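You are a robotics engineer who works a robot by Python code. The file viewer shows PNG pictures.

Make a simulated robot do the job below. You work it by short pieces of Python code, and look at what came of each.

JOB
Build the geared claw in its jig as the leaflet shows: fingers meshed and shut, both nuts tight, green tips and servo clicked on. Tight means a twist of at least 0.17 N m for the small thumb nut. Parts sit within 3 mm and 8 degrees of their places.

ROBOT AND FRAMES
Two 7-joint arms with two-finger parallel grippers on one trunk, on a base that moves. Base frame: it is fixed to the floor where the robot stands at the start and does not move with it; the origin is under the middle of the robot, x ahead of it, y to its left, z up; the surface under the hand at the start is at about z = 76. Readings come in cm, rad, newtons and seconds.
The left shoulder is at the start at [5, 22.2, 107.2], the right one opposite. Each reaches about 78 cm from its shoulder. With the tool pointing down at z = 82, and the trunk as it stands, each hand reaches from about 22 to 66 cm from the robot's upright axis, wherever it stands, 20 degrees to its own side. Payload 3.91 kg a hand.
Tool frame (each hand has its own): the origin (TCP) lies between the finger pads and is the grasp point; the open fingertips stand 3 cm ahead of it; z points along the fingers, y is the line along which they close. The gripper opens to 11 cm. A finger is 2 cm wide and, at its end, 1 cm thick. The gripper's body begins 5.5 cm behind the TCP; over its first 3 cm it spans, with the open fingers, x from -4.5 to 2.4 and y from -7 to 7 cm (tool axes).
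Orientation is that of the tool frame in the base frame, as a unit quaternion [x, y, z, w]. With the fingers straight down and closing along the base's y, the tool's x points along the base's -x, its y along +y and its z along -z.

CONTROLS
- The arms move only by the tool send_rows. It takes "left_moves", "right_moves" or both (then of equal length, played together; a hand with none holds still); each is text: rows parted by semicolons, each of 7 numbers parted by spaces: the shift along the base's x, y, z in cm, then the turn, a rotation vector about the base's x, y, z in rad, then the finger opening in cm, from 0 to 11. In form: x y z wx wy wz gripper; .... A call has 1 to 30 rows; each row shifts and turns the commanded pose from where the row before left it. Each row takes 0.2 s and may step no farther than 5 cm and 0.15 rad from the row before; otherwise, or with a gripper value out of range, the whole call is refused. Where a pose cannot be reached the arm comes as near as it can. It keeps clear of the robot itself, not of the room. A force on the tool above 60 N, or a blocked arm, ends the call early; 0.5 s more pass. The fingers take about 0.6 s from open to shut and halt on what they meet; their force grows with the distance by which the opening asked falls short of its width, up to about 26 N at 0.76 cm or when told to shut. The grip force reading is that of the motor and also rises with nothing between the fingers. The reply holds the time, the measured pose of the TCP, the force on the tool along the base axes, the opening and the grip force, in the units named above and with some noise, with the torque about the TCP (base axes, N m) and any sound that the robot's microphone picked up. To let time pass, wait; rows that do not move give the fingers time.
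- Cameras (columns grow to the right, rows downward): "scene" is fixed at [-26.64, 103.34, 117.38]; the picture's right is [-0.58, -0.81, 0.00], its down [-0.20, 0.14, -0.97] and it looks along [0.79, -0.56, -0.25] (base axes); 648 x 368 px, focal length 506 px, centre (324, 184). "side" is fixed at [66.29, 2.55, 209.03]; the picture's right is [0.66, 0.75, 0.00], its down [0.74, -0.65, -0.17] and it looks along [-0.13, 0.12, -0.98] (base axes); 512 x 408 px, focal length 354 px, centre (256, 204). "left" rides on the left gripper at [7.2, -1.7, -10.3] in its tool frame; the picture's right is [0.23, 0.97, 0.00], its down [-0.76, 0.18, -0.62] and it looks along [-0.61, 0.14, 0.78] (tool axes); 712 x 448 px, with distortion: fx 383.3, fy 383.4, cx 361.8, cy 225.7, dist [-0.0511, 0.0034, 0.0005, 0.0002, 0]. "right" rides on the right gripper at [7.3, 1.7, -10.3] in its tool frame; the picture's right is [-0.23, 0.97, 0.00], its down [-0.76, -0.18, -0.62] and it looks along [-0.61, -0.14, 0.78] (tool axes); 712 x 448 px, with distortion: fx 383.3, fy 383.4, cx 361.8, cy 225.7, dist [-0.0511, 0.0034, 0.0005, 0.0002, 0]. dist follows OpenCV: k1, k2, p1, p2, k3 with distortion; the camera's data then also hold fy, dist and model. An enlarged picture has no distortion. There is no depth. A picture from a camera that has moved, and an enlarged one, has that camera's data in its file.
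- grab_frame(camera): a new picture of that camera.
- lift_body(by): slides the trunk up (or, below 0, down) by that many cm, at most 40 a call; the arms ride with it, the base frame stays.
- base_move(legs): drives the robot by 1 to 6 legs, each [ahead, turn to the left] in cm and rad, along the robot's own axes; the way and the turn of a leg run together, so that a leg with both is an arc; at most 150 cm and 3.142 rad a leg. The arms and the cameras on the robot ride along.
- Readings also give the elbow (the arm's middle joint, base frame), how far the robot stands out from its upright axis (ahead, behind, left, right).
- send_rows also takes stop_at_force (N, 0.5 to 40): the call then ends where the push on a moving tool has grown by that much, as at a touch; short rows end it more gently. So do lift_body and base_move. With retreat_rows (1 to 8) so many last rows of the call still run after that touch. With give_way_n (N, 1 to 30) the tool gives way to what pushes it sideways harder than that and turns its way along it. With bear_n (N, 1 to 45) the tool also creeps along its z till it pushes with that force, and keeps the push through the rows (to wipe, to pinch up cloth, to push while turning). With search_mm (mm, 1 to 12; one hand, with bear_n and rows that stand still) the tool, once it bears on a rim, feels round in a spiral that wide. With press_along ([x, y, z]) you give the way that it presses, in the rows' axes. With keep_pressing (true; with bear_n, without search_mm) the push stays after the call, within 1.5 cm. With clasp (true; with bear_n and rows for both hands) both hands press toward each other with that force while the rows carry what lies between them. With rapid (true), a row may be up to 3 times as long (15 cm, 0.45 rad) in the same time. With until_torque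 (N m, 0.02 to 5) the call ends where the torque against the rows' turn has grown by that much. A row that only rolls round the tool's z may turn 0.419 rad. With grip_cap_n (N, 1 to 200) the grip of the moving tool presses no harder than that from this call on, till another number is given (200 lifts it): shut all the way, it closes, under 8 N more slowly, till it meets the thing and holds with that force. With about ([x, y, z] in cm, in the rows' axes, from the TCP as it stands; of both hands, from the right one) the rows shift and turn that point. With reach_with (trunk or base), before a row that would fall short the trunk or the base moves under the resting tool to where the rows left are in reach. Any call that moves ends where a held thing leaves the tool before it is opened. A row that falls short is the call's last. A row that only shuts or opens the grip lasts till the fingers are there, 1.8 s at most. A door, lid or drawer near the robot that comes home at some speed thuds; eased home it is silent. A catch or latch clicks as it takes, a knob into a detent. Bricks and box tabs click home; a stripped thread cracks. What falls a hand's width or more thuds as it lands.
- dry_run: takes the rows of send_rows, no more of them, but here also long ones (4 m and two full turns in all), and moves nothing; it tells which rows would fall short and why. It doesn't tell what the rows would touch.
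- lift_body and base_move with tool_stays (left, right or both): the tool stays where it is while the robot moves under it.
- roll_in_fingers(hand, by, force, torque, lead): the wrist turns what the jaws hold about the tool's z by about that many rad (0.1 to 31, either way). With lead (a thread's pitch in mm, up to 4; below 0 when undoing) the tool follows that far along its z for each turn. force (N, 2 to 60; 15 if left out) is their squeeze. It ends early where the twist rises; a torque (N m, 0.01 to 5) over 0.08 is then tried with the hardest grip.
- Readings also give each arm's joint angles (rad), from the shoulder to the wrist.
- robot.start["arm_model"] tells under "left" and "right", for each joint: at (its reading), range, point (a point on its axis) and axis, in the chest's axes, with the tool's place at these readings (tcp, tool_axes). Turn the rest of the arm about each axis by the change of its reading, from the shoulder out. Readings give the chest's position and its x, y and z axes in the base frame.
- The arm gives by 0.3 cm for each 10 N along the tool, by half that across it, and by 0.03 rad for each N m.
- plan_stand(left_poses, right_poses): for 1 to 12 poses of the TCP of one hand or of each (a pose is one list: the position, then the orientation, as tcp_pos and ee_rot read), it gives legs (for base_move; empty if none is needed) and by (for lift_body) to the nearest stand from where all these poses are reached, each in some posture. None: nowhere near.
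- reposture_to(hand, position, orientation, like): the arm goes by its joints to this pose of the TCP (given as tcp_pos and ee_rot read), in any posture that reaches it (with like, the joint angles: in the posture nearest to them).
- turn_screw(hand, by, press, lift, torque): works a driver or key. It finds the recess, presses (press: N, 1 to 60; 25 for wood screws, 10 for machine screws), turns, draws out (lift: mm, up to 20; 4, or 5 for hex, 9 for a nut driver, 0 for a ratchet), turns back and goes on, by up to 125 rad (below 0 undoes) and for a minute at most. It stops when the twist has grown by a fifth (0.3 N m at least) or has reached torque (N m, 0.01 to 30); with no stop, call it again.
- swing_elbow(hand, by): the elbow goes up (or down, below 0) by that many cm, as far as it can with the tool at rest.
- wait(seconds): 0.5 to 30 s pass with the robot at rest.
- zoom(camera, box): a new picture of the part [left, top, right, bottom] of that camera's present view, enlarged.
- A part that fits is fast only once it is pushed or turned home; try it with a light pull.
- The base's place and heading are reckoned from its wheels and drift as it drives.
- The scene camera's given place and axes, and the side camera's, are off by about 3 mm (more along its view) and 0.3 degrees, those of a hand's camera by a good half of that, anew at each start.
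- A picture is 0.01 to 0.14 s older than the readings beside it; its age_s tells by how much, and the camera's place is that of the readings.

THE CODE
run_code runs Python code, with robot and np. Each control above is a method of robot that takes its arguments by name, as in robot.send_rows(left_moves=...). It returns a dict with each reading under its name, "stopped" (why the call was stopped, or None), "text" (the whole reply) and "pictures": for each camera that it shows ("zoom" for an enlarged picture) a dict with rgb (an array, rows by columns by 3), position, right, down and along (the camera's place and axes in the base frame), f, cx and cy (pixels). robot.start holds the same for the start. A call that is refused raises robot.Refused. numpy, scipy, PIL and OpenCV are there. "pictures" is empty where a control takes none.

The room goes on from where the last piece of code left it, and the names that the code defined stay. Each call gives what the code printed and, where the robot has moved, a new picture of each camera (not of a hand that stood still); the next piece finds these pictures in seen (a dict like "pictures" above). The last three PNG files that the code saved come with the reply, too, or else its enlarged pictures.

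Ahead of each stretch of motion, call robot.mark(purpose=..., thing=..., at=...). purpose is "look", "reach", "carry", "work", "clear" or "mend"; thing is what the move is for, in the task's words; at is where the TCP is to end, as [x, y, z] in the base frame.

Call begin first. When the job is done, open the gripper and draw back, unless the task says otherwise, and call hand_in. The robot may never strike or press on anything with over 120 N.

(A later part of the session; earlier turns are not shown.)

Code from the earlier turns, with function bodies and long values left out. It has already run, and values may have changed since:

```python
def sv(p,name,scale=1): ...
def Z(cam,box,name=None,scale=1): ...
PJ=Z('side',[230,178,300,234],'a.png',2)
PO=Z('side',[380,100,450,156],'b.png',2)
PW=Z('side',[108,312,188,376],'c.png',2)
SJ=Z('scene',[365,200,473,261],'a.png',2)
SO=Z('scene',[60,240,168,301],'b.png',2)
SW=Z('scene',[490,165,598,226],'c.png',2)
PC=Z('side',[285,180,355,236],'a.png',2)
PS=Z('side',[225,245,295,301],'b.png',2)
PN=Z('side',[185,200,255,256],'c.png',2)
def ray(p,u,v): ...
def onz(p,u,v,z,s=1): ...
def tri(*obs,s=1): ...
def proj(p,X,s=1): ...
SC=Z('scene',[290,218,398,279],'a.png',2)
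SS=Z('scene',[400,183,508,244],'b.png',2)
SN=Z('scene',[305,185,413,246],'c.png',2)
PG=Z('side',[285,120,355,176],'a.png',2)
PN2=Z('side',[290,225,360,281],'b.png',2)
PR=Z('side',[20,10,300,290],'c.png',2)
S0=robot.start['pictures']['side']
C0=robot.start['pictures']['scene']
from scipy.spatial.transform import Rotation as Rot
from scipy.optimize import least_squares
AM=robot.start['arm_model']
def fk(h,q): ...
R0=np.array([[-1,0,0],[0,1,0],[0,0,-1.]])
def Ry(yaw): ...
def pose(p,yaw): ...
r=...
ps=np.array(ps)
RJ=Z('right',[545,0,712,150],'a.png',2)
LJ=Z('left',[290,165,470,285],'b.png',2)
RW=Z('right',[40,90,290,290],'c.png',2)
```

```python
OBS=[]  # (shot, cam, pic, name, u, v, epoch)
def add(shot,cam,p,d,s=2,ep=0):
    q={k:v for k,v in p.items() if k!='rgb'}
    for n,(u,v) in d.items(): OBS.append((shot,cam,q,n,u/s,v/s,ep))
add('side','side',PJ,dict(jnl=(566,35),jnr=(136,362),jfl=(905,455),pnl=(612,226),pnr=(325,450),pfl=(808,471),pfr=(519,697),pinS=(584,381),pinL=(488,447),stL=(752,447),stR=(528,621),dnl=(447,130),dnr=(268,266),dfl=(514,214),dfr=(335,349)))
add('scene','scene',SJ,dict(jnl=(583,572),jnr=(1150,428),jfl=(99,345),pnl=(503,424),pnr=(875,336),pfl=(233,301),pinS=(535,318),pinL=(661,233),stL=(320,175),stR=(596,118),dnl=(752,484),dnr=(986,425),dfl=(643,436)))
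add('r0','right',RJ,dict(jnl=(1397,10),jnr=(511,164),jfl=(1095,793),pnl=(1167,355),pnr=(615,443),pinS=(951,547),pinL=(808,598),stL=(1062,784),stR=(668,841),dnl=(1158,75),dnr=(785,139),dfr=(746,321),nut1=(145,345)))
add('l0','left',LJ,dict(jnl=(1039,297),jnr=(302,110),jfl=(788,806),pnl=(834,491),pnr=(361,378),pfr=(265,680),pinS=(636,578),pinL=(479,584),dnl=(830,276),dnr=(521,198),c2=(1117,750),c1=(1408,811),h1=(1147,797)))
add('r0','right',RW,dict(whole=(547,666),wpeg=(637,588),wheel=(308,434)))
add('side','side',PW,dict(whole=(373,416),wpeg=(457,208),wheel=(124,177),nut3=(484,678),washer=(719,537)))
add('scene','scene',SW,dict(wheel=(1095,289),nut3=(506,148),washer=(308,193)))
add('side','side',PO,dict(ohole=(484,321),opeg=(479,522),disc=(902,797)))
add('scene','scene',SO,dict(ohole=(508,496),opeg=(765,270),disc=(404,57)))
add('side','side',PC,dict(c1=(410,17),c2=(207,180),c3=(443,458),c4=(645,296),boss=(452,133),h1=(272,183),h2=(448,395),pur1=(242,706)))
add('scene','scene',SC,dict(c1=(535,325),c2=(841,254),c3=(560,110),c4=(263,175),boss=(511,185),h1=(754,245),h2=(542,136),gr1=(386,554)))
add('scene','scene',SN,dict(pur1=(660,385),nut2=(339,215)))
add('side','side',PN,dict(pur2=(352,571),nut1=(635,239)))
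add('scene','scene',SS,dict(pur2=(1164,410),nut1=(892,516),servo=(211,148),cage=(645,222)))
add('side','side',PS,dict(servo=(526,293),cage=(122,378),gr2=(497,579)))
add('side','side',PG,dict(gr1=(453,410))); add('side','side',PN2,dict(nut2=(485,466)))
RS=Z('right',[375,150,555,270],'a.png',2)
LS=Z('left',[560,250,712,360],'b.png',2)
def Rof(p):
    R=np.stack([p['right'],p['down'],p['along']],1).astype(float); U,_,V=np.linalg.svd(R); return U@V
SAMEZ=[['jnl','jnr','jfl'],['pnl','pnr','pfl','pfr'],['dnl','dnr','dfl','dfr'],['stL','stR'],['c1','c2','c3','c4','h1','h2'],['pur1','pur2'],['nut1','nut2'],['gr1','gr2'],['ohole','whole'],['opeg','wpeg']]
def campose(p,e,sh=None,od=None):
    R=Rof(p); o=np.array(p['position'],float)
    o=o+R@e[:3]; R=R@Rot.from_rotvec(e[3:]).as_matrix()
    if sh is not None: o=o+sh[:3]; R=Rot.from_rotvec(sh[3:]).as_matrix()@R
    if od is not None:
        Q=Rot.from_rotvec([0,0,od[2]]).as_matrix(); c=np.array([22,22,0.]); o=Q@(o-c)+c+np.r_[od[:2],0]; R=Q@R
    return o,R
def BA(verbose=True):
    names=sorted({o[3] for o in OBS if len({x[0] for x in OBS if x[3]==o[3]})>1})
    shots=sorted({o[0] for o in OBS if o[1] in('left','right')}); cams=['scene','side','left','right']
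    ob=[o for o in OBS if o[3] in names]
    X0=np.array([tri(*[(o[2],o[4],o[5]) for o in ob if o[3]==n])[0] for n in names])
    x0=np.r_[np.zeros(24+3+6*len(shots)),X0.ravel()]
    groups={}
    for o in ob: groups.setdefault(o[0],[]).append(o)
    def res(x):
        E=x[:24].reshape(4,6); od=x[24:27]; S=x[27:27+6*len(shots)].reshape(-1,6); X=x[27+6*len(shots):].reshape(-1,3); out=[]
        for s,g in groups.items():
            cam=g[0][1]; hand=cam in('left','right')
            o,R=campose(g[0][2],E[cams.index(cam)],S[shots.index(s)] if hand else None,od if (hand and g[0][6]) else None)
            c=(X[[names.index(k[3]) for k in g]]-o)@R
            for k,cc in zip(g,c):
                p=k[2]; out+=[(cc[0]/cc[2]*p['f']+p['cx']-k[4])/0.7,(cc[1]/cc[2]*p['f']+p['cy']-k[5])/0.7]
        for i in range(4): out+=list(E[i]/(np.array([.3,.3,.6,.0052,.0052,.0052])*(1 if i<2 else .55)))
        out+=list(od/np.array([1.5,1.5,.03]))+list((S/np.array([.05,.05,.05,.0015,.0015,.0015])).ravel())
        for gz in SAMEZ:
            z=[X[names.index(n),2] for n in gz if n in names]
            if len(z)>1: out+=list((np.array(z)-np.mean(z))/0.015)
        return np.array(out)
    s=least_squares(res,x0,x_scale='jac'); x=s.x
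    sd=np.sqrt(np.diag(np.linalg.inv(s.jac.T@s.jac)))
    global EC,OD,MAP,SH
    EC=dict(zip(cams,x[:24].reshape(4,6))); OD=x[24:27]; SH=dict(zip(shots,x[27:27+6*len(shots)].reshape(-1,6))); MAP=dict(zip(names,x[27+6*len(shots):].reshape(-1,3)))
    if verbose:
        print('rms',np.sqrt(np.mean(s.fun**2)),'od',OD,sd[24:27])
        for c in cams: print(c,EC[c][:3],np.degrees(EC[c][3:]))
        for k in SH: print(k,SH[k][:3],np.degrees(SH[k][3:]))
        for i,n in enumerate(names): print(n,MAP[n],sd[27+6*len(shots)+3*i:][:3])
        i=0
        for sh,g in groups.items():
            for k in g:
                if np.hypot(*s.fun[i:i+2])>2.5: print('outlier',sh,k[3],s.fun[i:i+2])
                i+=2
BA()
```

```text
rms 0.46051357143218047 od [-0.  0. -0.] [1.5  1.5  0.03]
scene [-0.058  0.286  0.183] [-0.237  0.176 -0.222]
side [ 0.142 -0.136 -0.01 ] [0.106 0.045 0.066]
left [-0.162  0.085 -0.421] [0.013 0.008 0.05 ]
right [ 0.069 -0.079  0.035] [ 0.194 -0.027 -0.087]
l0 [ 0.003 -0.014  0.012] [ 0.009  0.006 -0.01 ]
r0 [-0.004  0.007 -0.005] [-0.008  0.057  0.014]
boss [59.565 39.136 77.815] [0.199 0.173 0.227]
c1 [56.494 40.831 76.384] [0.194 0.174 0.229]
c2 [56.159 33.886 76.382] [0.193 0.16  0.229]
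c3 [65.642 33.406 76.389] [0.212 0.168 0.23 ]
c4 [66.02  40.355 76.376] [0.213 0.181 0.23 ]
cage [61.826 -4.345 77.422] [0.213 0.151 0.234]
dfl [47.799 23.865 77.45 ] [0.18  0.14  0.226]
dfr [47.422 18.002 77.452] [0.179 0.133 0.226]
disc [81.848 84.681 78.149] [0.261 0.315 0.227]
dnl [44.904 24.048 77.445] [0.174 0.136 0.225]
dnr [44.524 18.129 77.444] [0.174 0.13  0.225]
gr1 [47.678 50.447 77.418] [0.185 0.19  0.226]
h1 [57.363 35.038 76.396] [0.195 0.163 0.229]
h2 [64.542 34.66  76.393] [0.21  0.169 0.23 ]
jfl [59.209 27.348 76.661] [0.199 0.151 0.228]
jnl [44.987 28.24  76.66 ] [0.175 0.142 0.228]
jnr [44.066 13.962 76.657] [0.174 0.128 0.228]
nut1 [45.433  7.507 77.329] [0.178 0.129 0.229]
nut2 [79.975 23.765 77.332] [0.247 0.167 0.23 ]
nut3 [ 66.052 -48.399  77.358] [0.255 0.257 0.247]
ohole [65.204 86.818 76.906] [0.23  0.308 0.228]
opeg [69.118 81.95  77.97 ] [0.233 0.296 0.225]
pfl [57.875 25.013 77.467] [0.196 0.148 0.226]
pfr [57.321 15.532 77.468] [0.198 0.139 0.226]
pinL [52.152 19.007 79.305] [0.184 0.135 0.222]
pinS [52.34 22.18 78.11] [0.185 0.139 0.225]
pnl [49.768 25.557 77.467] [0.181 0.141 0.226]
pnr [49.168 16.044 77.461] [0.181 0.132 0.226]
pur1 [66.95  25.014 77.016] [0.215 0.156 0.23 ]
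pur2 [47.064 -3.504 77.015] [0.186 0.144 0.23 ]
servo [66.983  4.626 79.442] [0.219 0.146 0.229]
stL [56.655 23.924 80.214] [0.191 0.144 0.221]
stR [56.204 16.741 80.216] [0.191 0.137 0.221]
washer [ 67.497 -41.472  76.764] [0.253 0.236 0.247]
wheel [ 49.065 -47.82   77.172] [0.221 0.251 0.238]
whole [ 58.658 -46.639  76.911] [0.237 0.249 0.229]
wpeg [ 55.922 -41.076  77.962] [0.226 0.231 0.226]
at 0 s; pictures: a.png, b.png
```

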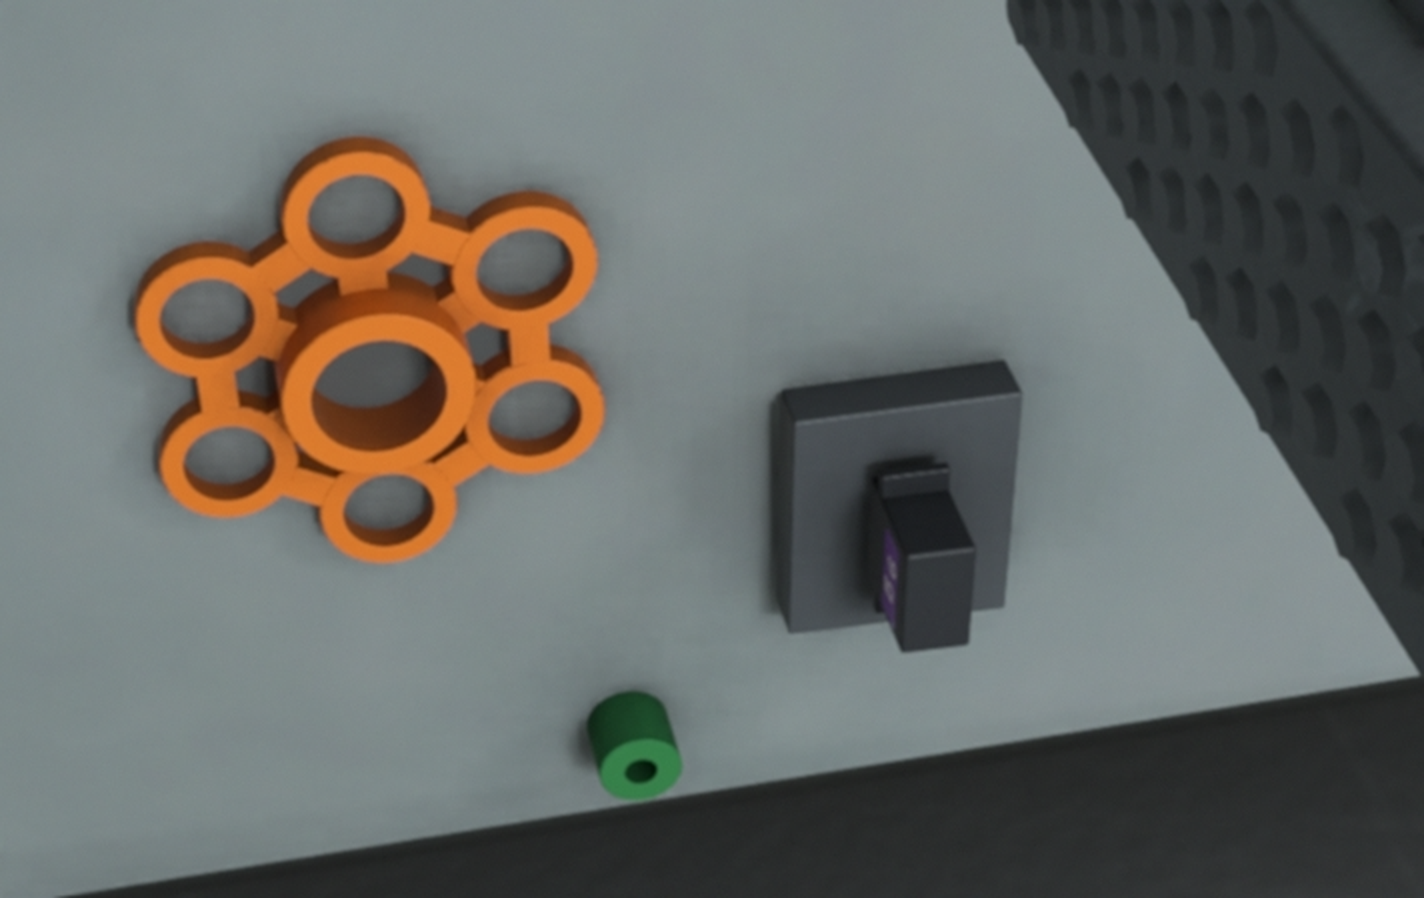

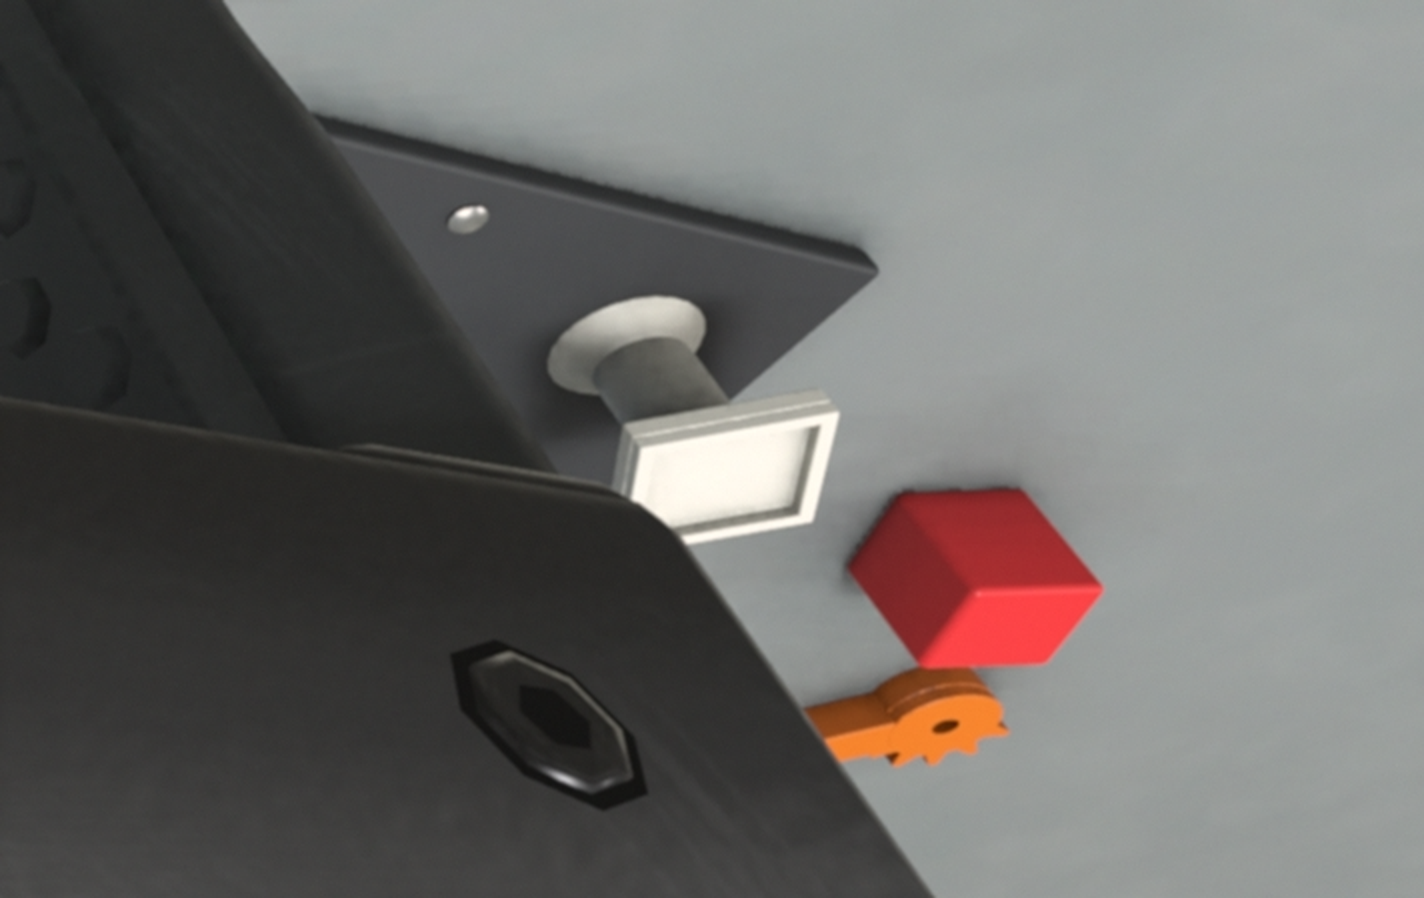

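```python
add('r0','right',RS,dict(cage=(378,394),gr2=(641,770),servo=(937,600)))
add('l0','left',LS,dict(ohole=(945,726)))
FT={}
for h,boxes in [('right',[[165,150,283,224],[460,92,578,166]]),('left',[[160,92,278,166],[445,150,563,224]])]:
    for i,b in enumerate(boxes): FT[h,i]=Z(h,b)
def mont(ps,name,cols=2,scale=1):
    ims=[np.asarray(p['rgb'] if isinstance(p,dict) else p).astype('uint8') for p in ps]
    H=max(i.shape[0] for i in ims);W=max(i.shape[1] for i in ims); rows=(len(ims)+cols-1)//cols
    M=np.zeros((H*rows,W*cols,3),'uint8')
    for k,i in enumerate(ims): M[k//cols*H:k//cols*H+i.shape[0],k%cols*W:k%cols*W+i.shape[1]]=i
    sv({'rgb':M},name,scale)
mont([FT['right',0],FT['right',1],FT['left',0],FT['left',1]],'a.png')
print(FT['right',0]['rgb'].shape, RS['rgb'].shape)
```

```text
(449, 712, 3) (449, 712, 3)
at 0 s; pictures: a.png
```

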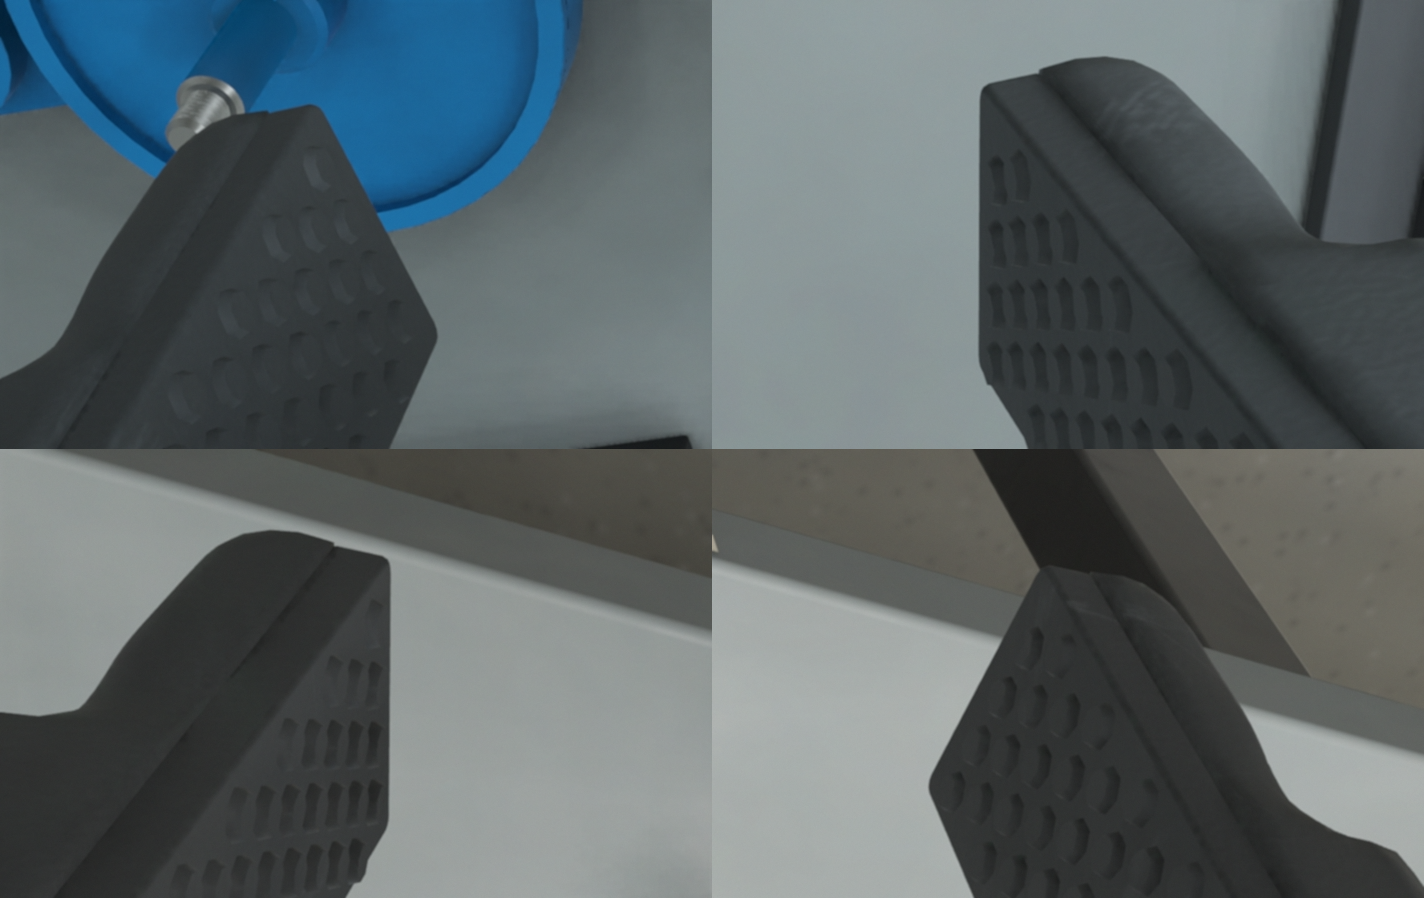

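```python
for h in('left','right'):
    p=robot.start['pictures'][h]; t,R,_=fk(h,robot.start[h+'_joint angles']); t=t+np.array(robot.start['chest position'])
    print(h,'fk',t,'read',robot.start[h+'_tcp_pos'],'cam in tool(fk)',R.T@(p['position']-t),'\n',(R.T@Rof(p)).T.round(4).tolist(), p['dist'].tolist())
print('leg foot',onz(robot.start['pictures']['left'],461,79,0))
for u in (305,330):
    o,d=ray(C0,u,320); print([o+d*(x-o[0])/d[0] for x in (43,47)])
print(robot.start['text'])
```

```text
left fk [ 23.963  14.424 110.083] read [23.89, 14.24, 109.94] cam in tool(fk) [  7.393  -1.606 -10.207] 
 [[0.2268, 0.9739, 0.0006], [-0.7607, 0.1775, -0.6244], [-0.6082, 0.1412, 0.7811]] [-0.0511, 0.0034, 0.0005, 0.0002, 0.0]
right fk [ 39.657  -6.975 107.927] read [39.83, -7.08, 108.05] cam in tool(fk) [  7.146   1.521 -10.408] 
 [[-0.2275, 0.9738, -0.0016], [-0.7618, -0.1791, -0.6226], [-0.6066, -0.1404, 0.7825]] [-0.0511, 0.0034, 0.0005, 0.0002, 0.0]
leg foot [46.45  51.162  0.   ]
[array([43.   , 57.96 , 70.697]), array([47.   , 55.354, 68.016])]
[array([43.   , 52.32 , 68.857]), array([47.  , 49.39, 66.07])]
time_s: 0.0
left_tcp_pos: [23.89, 14.24, 109.94]
left_ee_rot: [-0.001, 1.0, -0.001, 0.001]
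left_force: [0.0, 0.5, -1.3]
left_torque: [-0.01, 0.0, 0.0]
left_grip_width: 11.01
left_finger_force: 0.0
left_joint angles: [2.354, 0.808, -1.492, 2.206, -0.742, 1.735, -1.646]
left_elbow: [20.53, 42.34, 122.89]
right_tcp_pos: [39.83, -7.08, 108.05]
right_ee_rot: [0.001, 1.0, 0.0, 0.0]
right_force: [0.6, 0.2, -0.3]
right_torque: [0.01, -0.01, 0.0]
right_grip_width: 10.98
right_finger_force: 0.0
right_joint angles: [1.805, 0.396, -1.203, 1.649, -1.295, 2.0, -1.787]
right_elbow: [32.04, -31.83, 114.55]
trunk travel left (down, up): [-31.4, 16.8]
robot x, y, heading: [-0.04, -0.1, 0.001]
stands out: [44.2, 29.3, 48.4, 38.7]
chest position: [-0.04, 0.07, 107.24]
chest axes: [[1.0, 0.0, 0.0], [0.0, 1.0, 0.0], [0.0, 0.0, 1.0]]
at 0 s; pictures: none, as the robot has not moved
```

```python
robot.mark(purpose='reach',thing='orange finger (stand before the claw jig)',at=[67.0,84.6,79.2])
r=robot.base_move(legs=[[0,1.3],[9.4,0],[25.4,-1.4]]); print(r['text']); LAST=r
```

```text
time_s: 7.7
left_tcp_pos: [47.27, 35.21, 110.08]
left_ee_rot: [0.026, 1.0, -0.001, 0.001]
left_force: [0.7, -0.2, -0.2]
left_torque: [-0.04, -0.02, 0.0]
left_grip_width: 11.01
left_finger_force: 0.2
left_joint angles: [2.353, 0.808, -1.491, 2.208, -0.742, 1.735, -1.644]
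left_elbow: [45.34, 63.4, 122.74]
right_tcp_pos: [61.64, 13.09, 108.02]
right_ee_rot: [0.028, 1.0, 0.0, -0.001]
right_force: [0.1, 0.0, -0.5]
right_torque: [0.01, 0.02, -0.01]
right_grip_width: 10.98
right_finger_force: 0.2
right_joint angles: [1.803, 0.396, -1.201, 1.649, -1.295, 2.0, -1.785]
right_elbow: [52.94, -11.33, 114.46]
trunk travel left (down, up): [-31.4, 16.8]
robot x, y, heading: [22.52, 22.57, -0.055]
stands out: [44.2, 29.3, 48.4, 38.7]
chest position: [22.53, 22.3, 107.08]
chest axes: [[0.9985, -0.055, 0.0001], [0.055, 0.9985, 0.0], [-0.0001, 0.0, 1.0]]
at 8 s; pictures: scene, right, left, side
```

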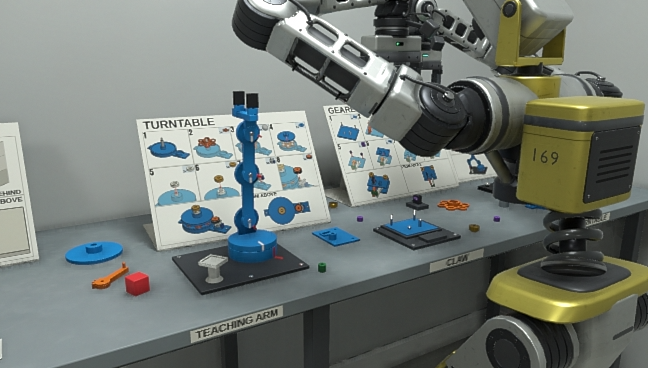

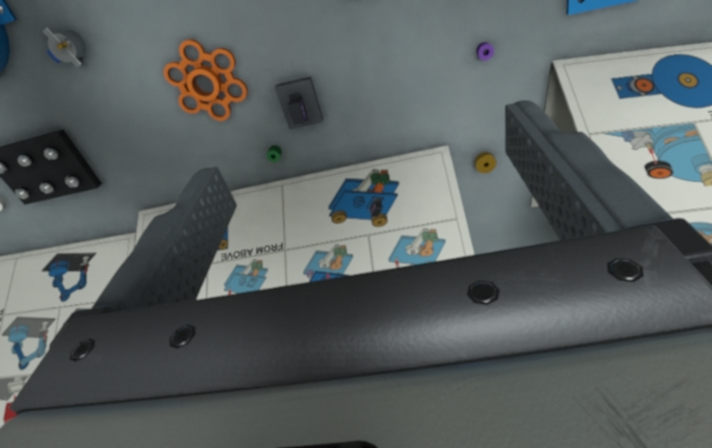

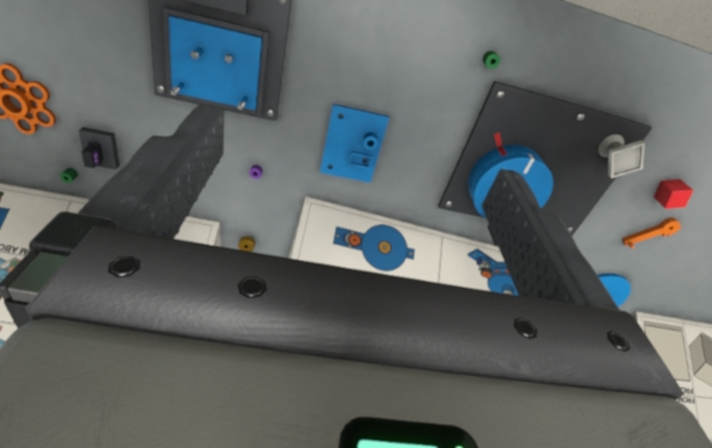

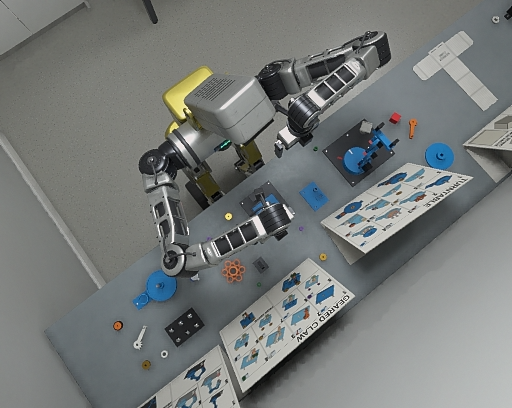

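```python
L1a=Z('left',[110,0,310,126],'a.png',2)
L1b=Z('left',[225,90,425,260],'b.png',2)
L1c=Z('left',[470,40,712,260],'c.png',2)
for h in('left','right'):
    p=seen[h]; t,R,_=fk(h,LAST[h+'_joint angles']); A=np.array(LAST['chest axes']).T; t=A@t+np.array(LAST['chest position']); R=A@R
    print(h,'fk',t,'read',LAST[h+'_tcp_pos'],'cam',p['position'],'cam in tool(fk)',R.T@(p['position']-t),'(read)',R.T@(p['position']-LAST[h+'_tcp_pos']))
print(L1a['position'])
```

```text
left fk [ 47.248  35.321 109.883] read [47.27, 35.21, 110.08] cam [ 39.69  34.15 120.36] cam in tool(fk) [  7.482  -1.576 -10.478] (read) [  7.51   -1.465 -10.281]
right fk [ 61.775  13.096 107.756] read [61.64, 13.09, 108.02] cam [ 54.67  15.11 118.4 ] cam in tool(fk) [  7.229   1.613 -10.628] (read) [  7.095   1.627 -10.365]
[ 39.69  34.15 120.36]
at 8 s; pictures: a.png, b.png, c.png
```

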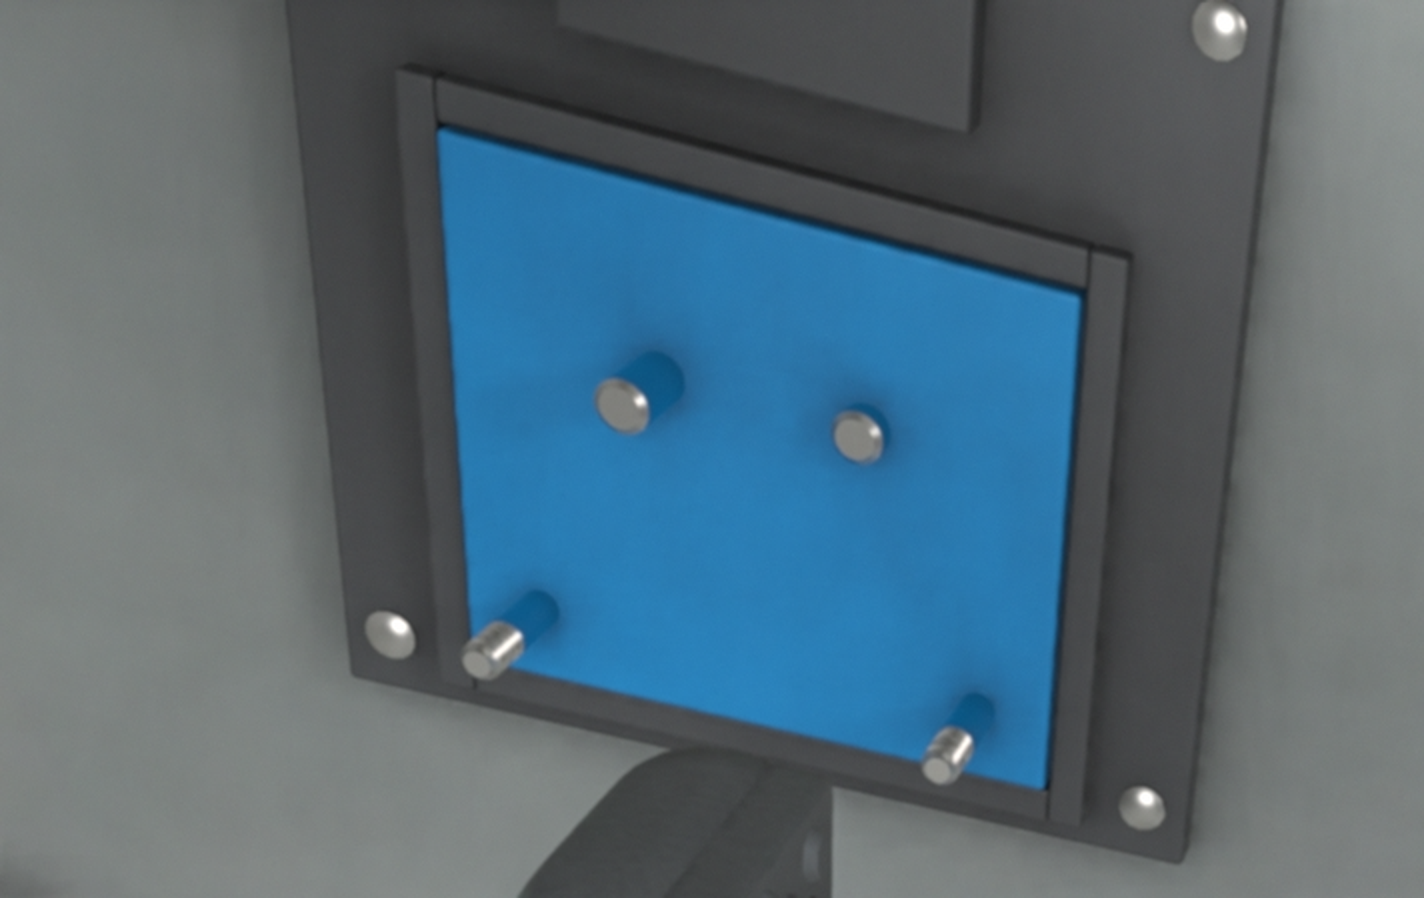

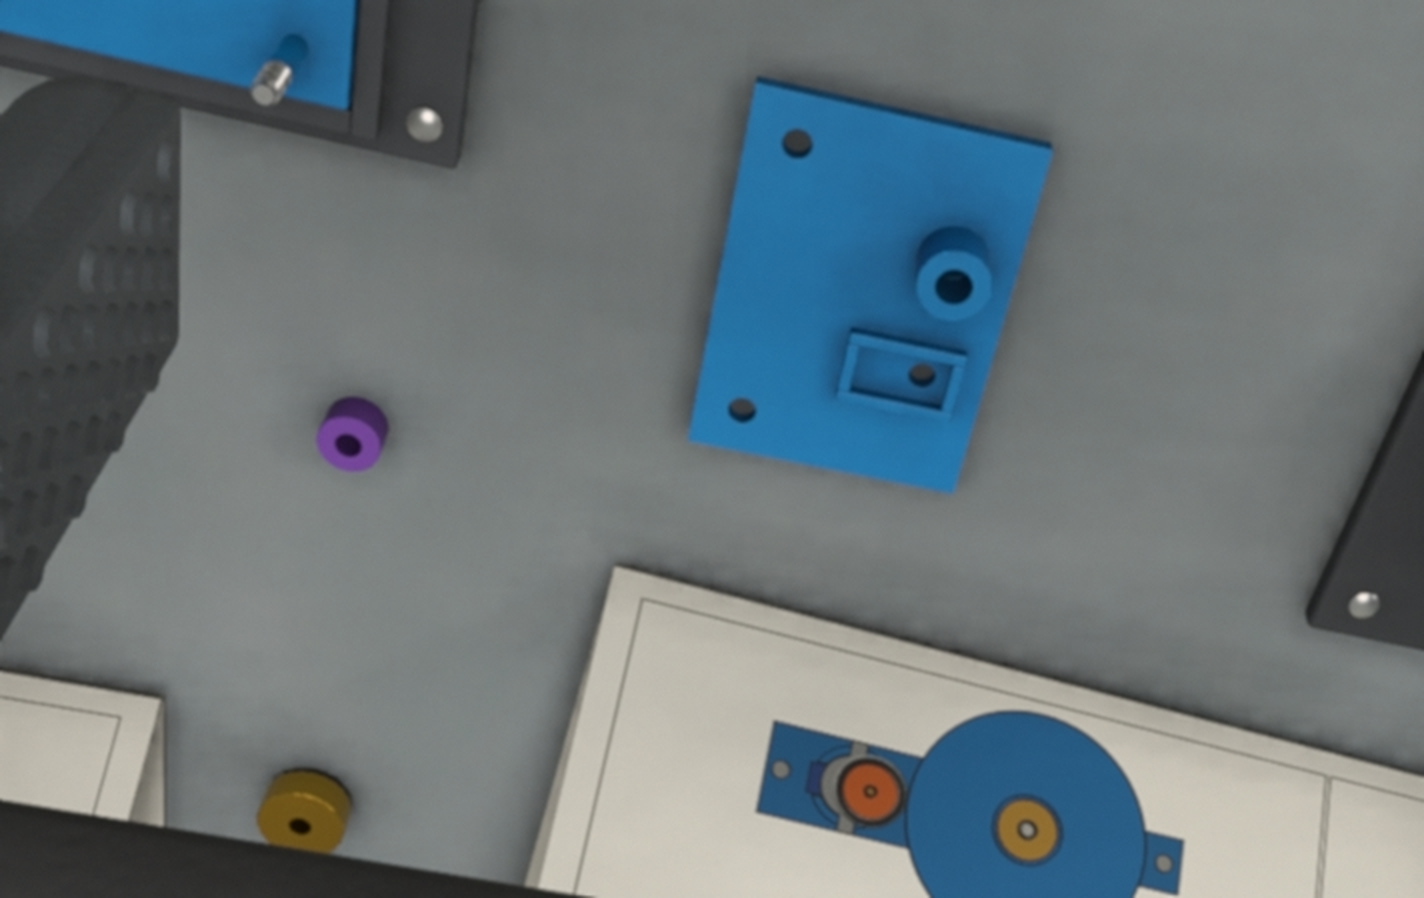

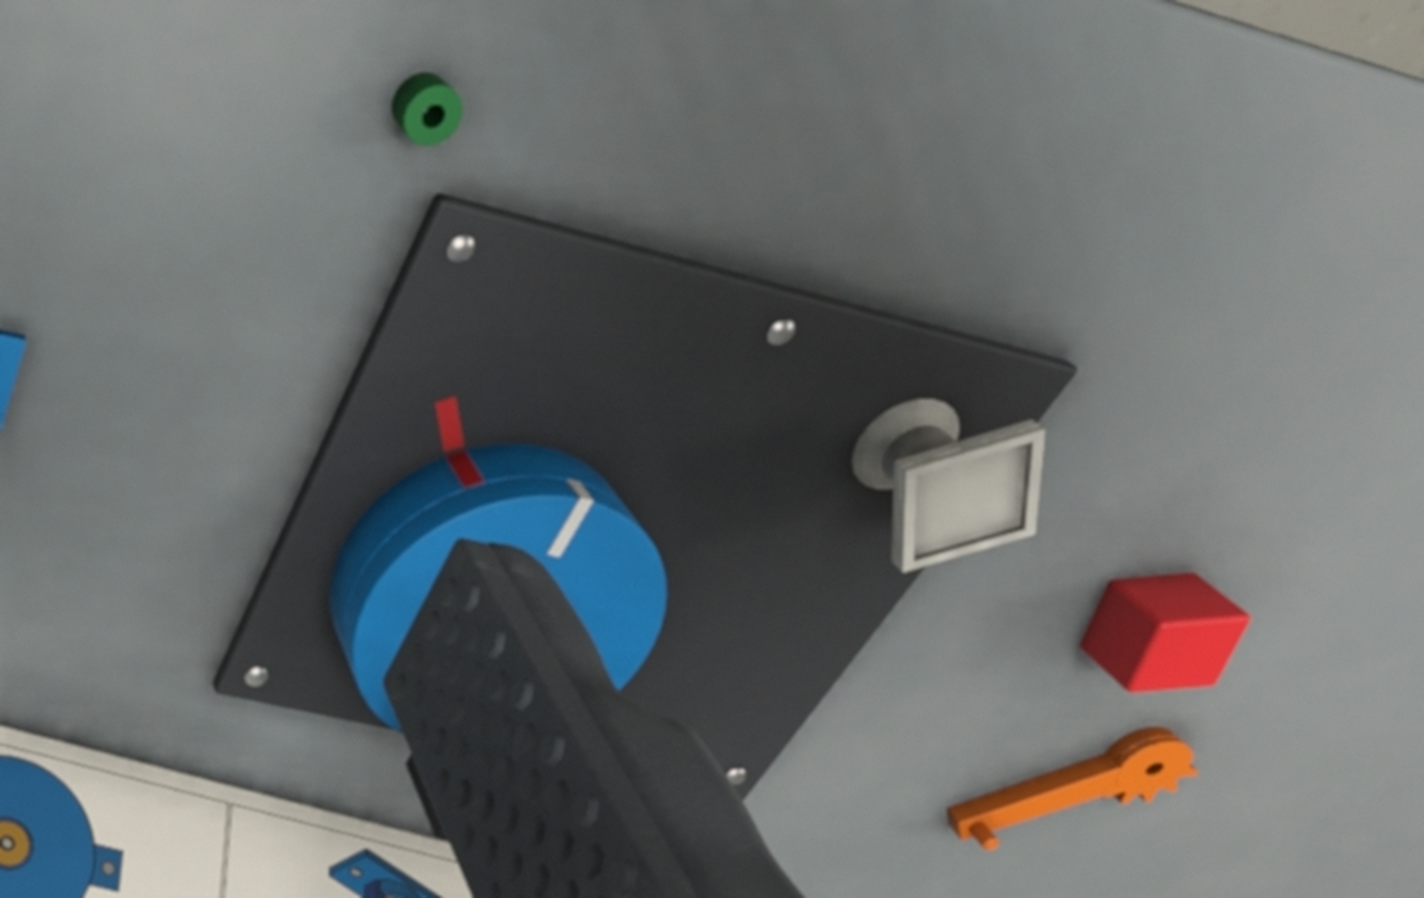

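```python
R1a=Z('right',[155,30,375,170],'a.png',2)
R1b=Z('right',[400,0,660,180],'b.png',2)
G1=Z('scene',[345,0,485,90],'c.png',2)
```

```text
at 8 s; pictures: a.png, b.png, c.png
```

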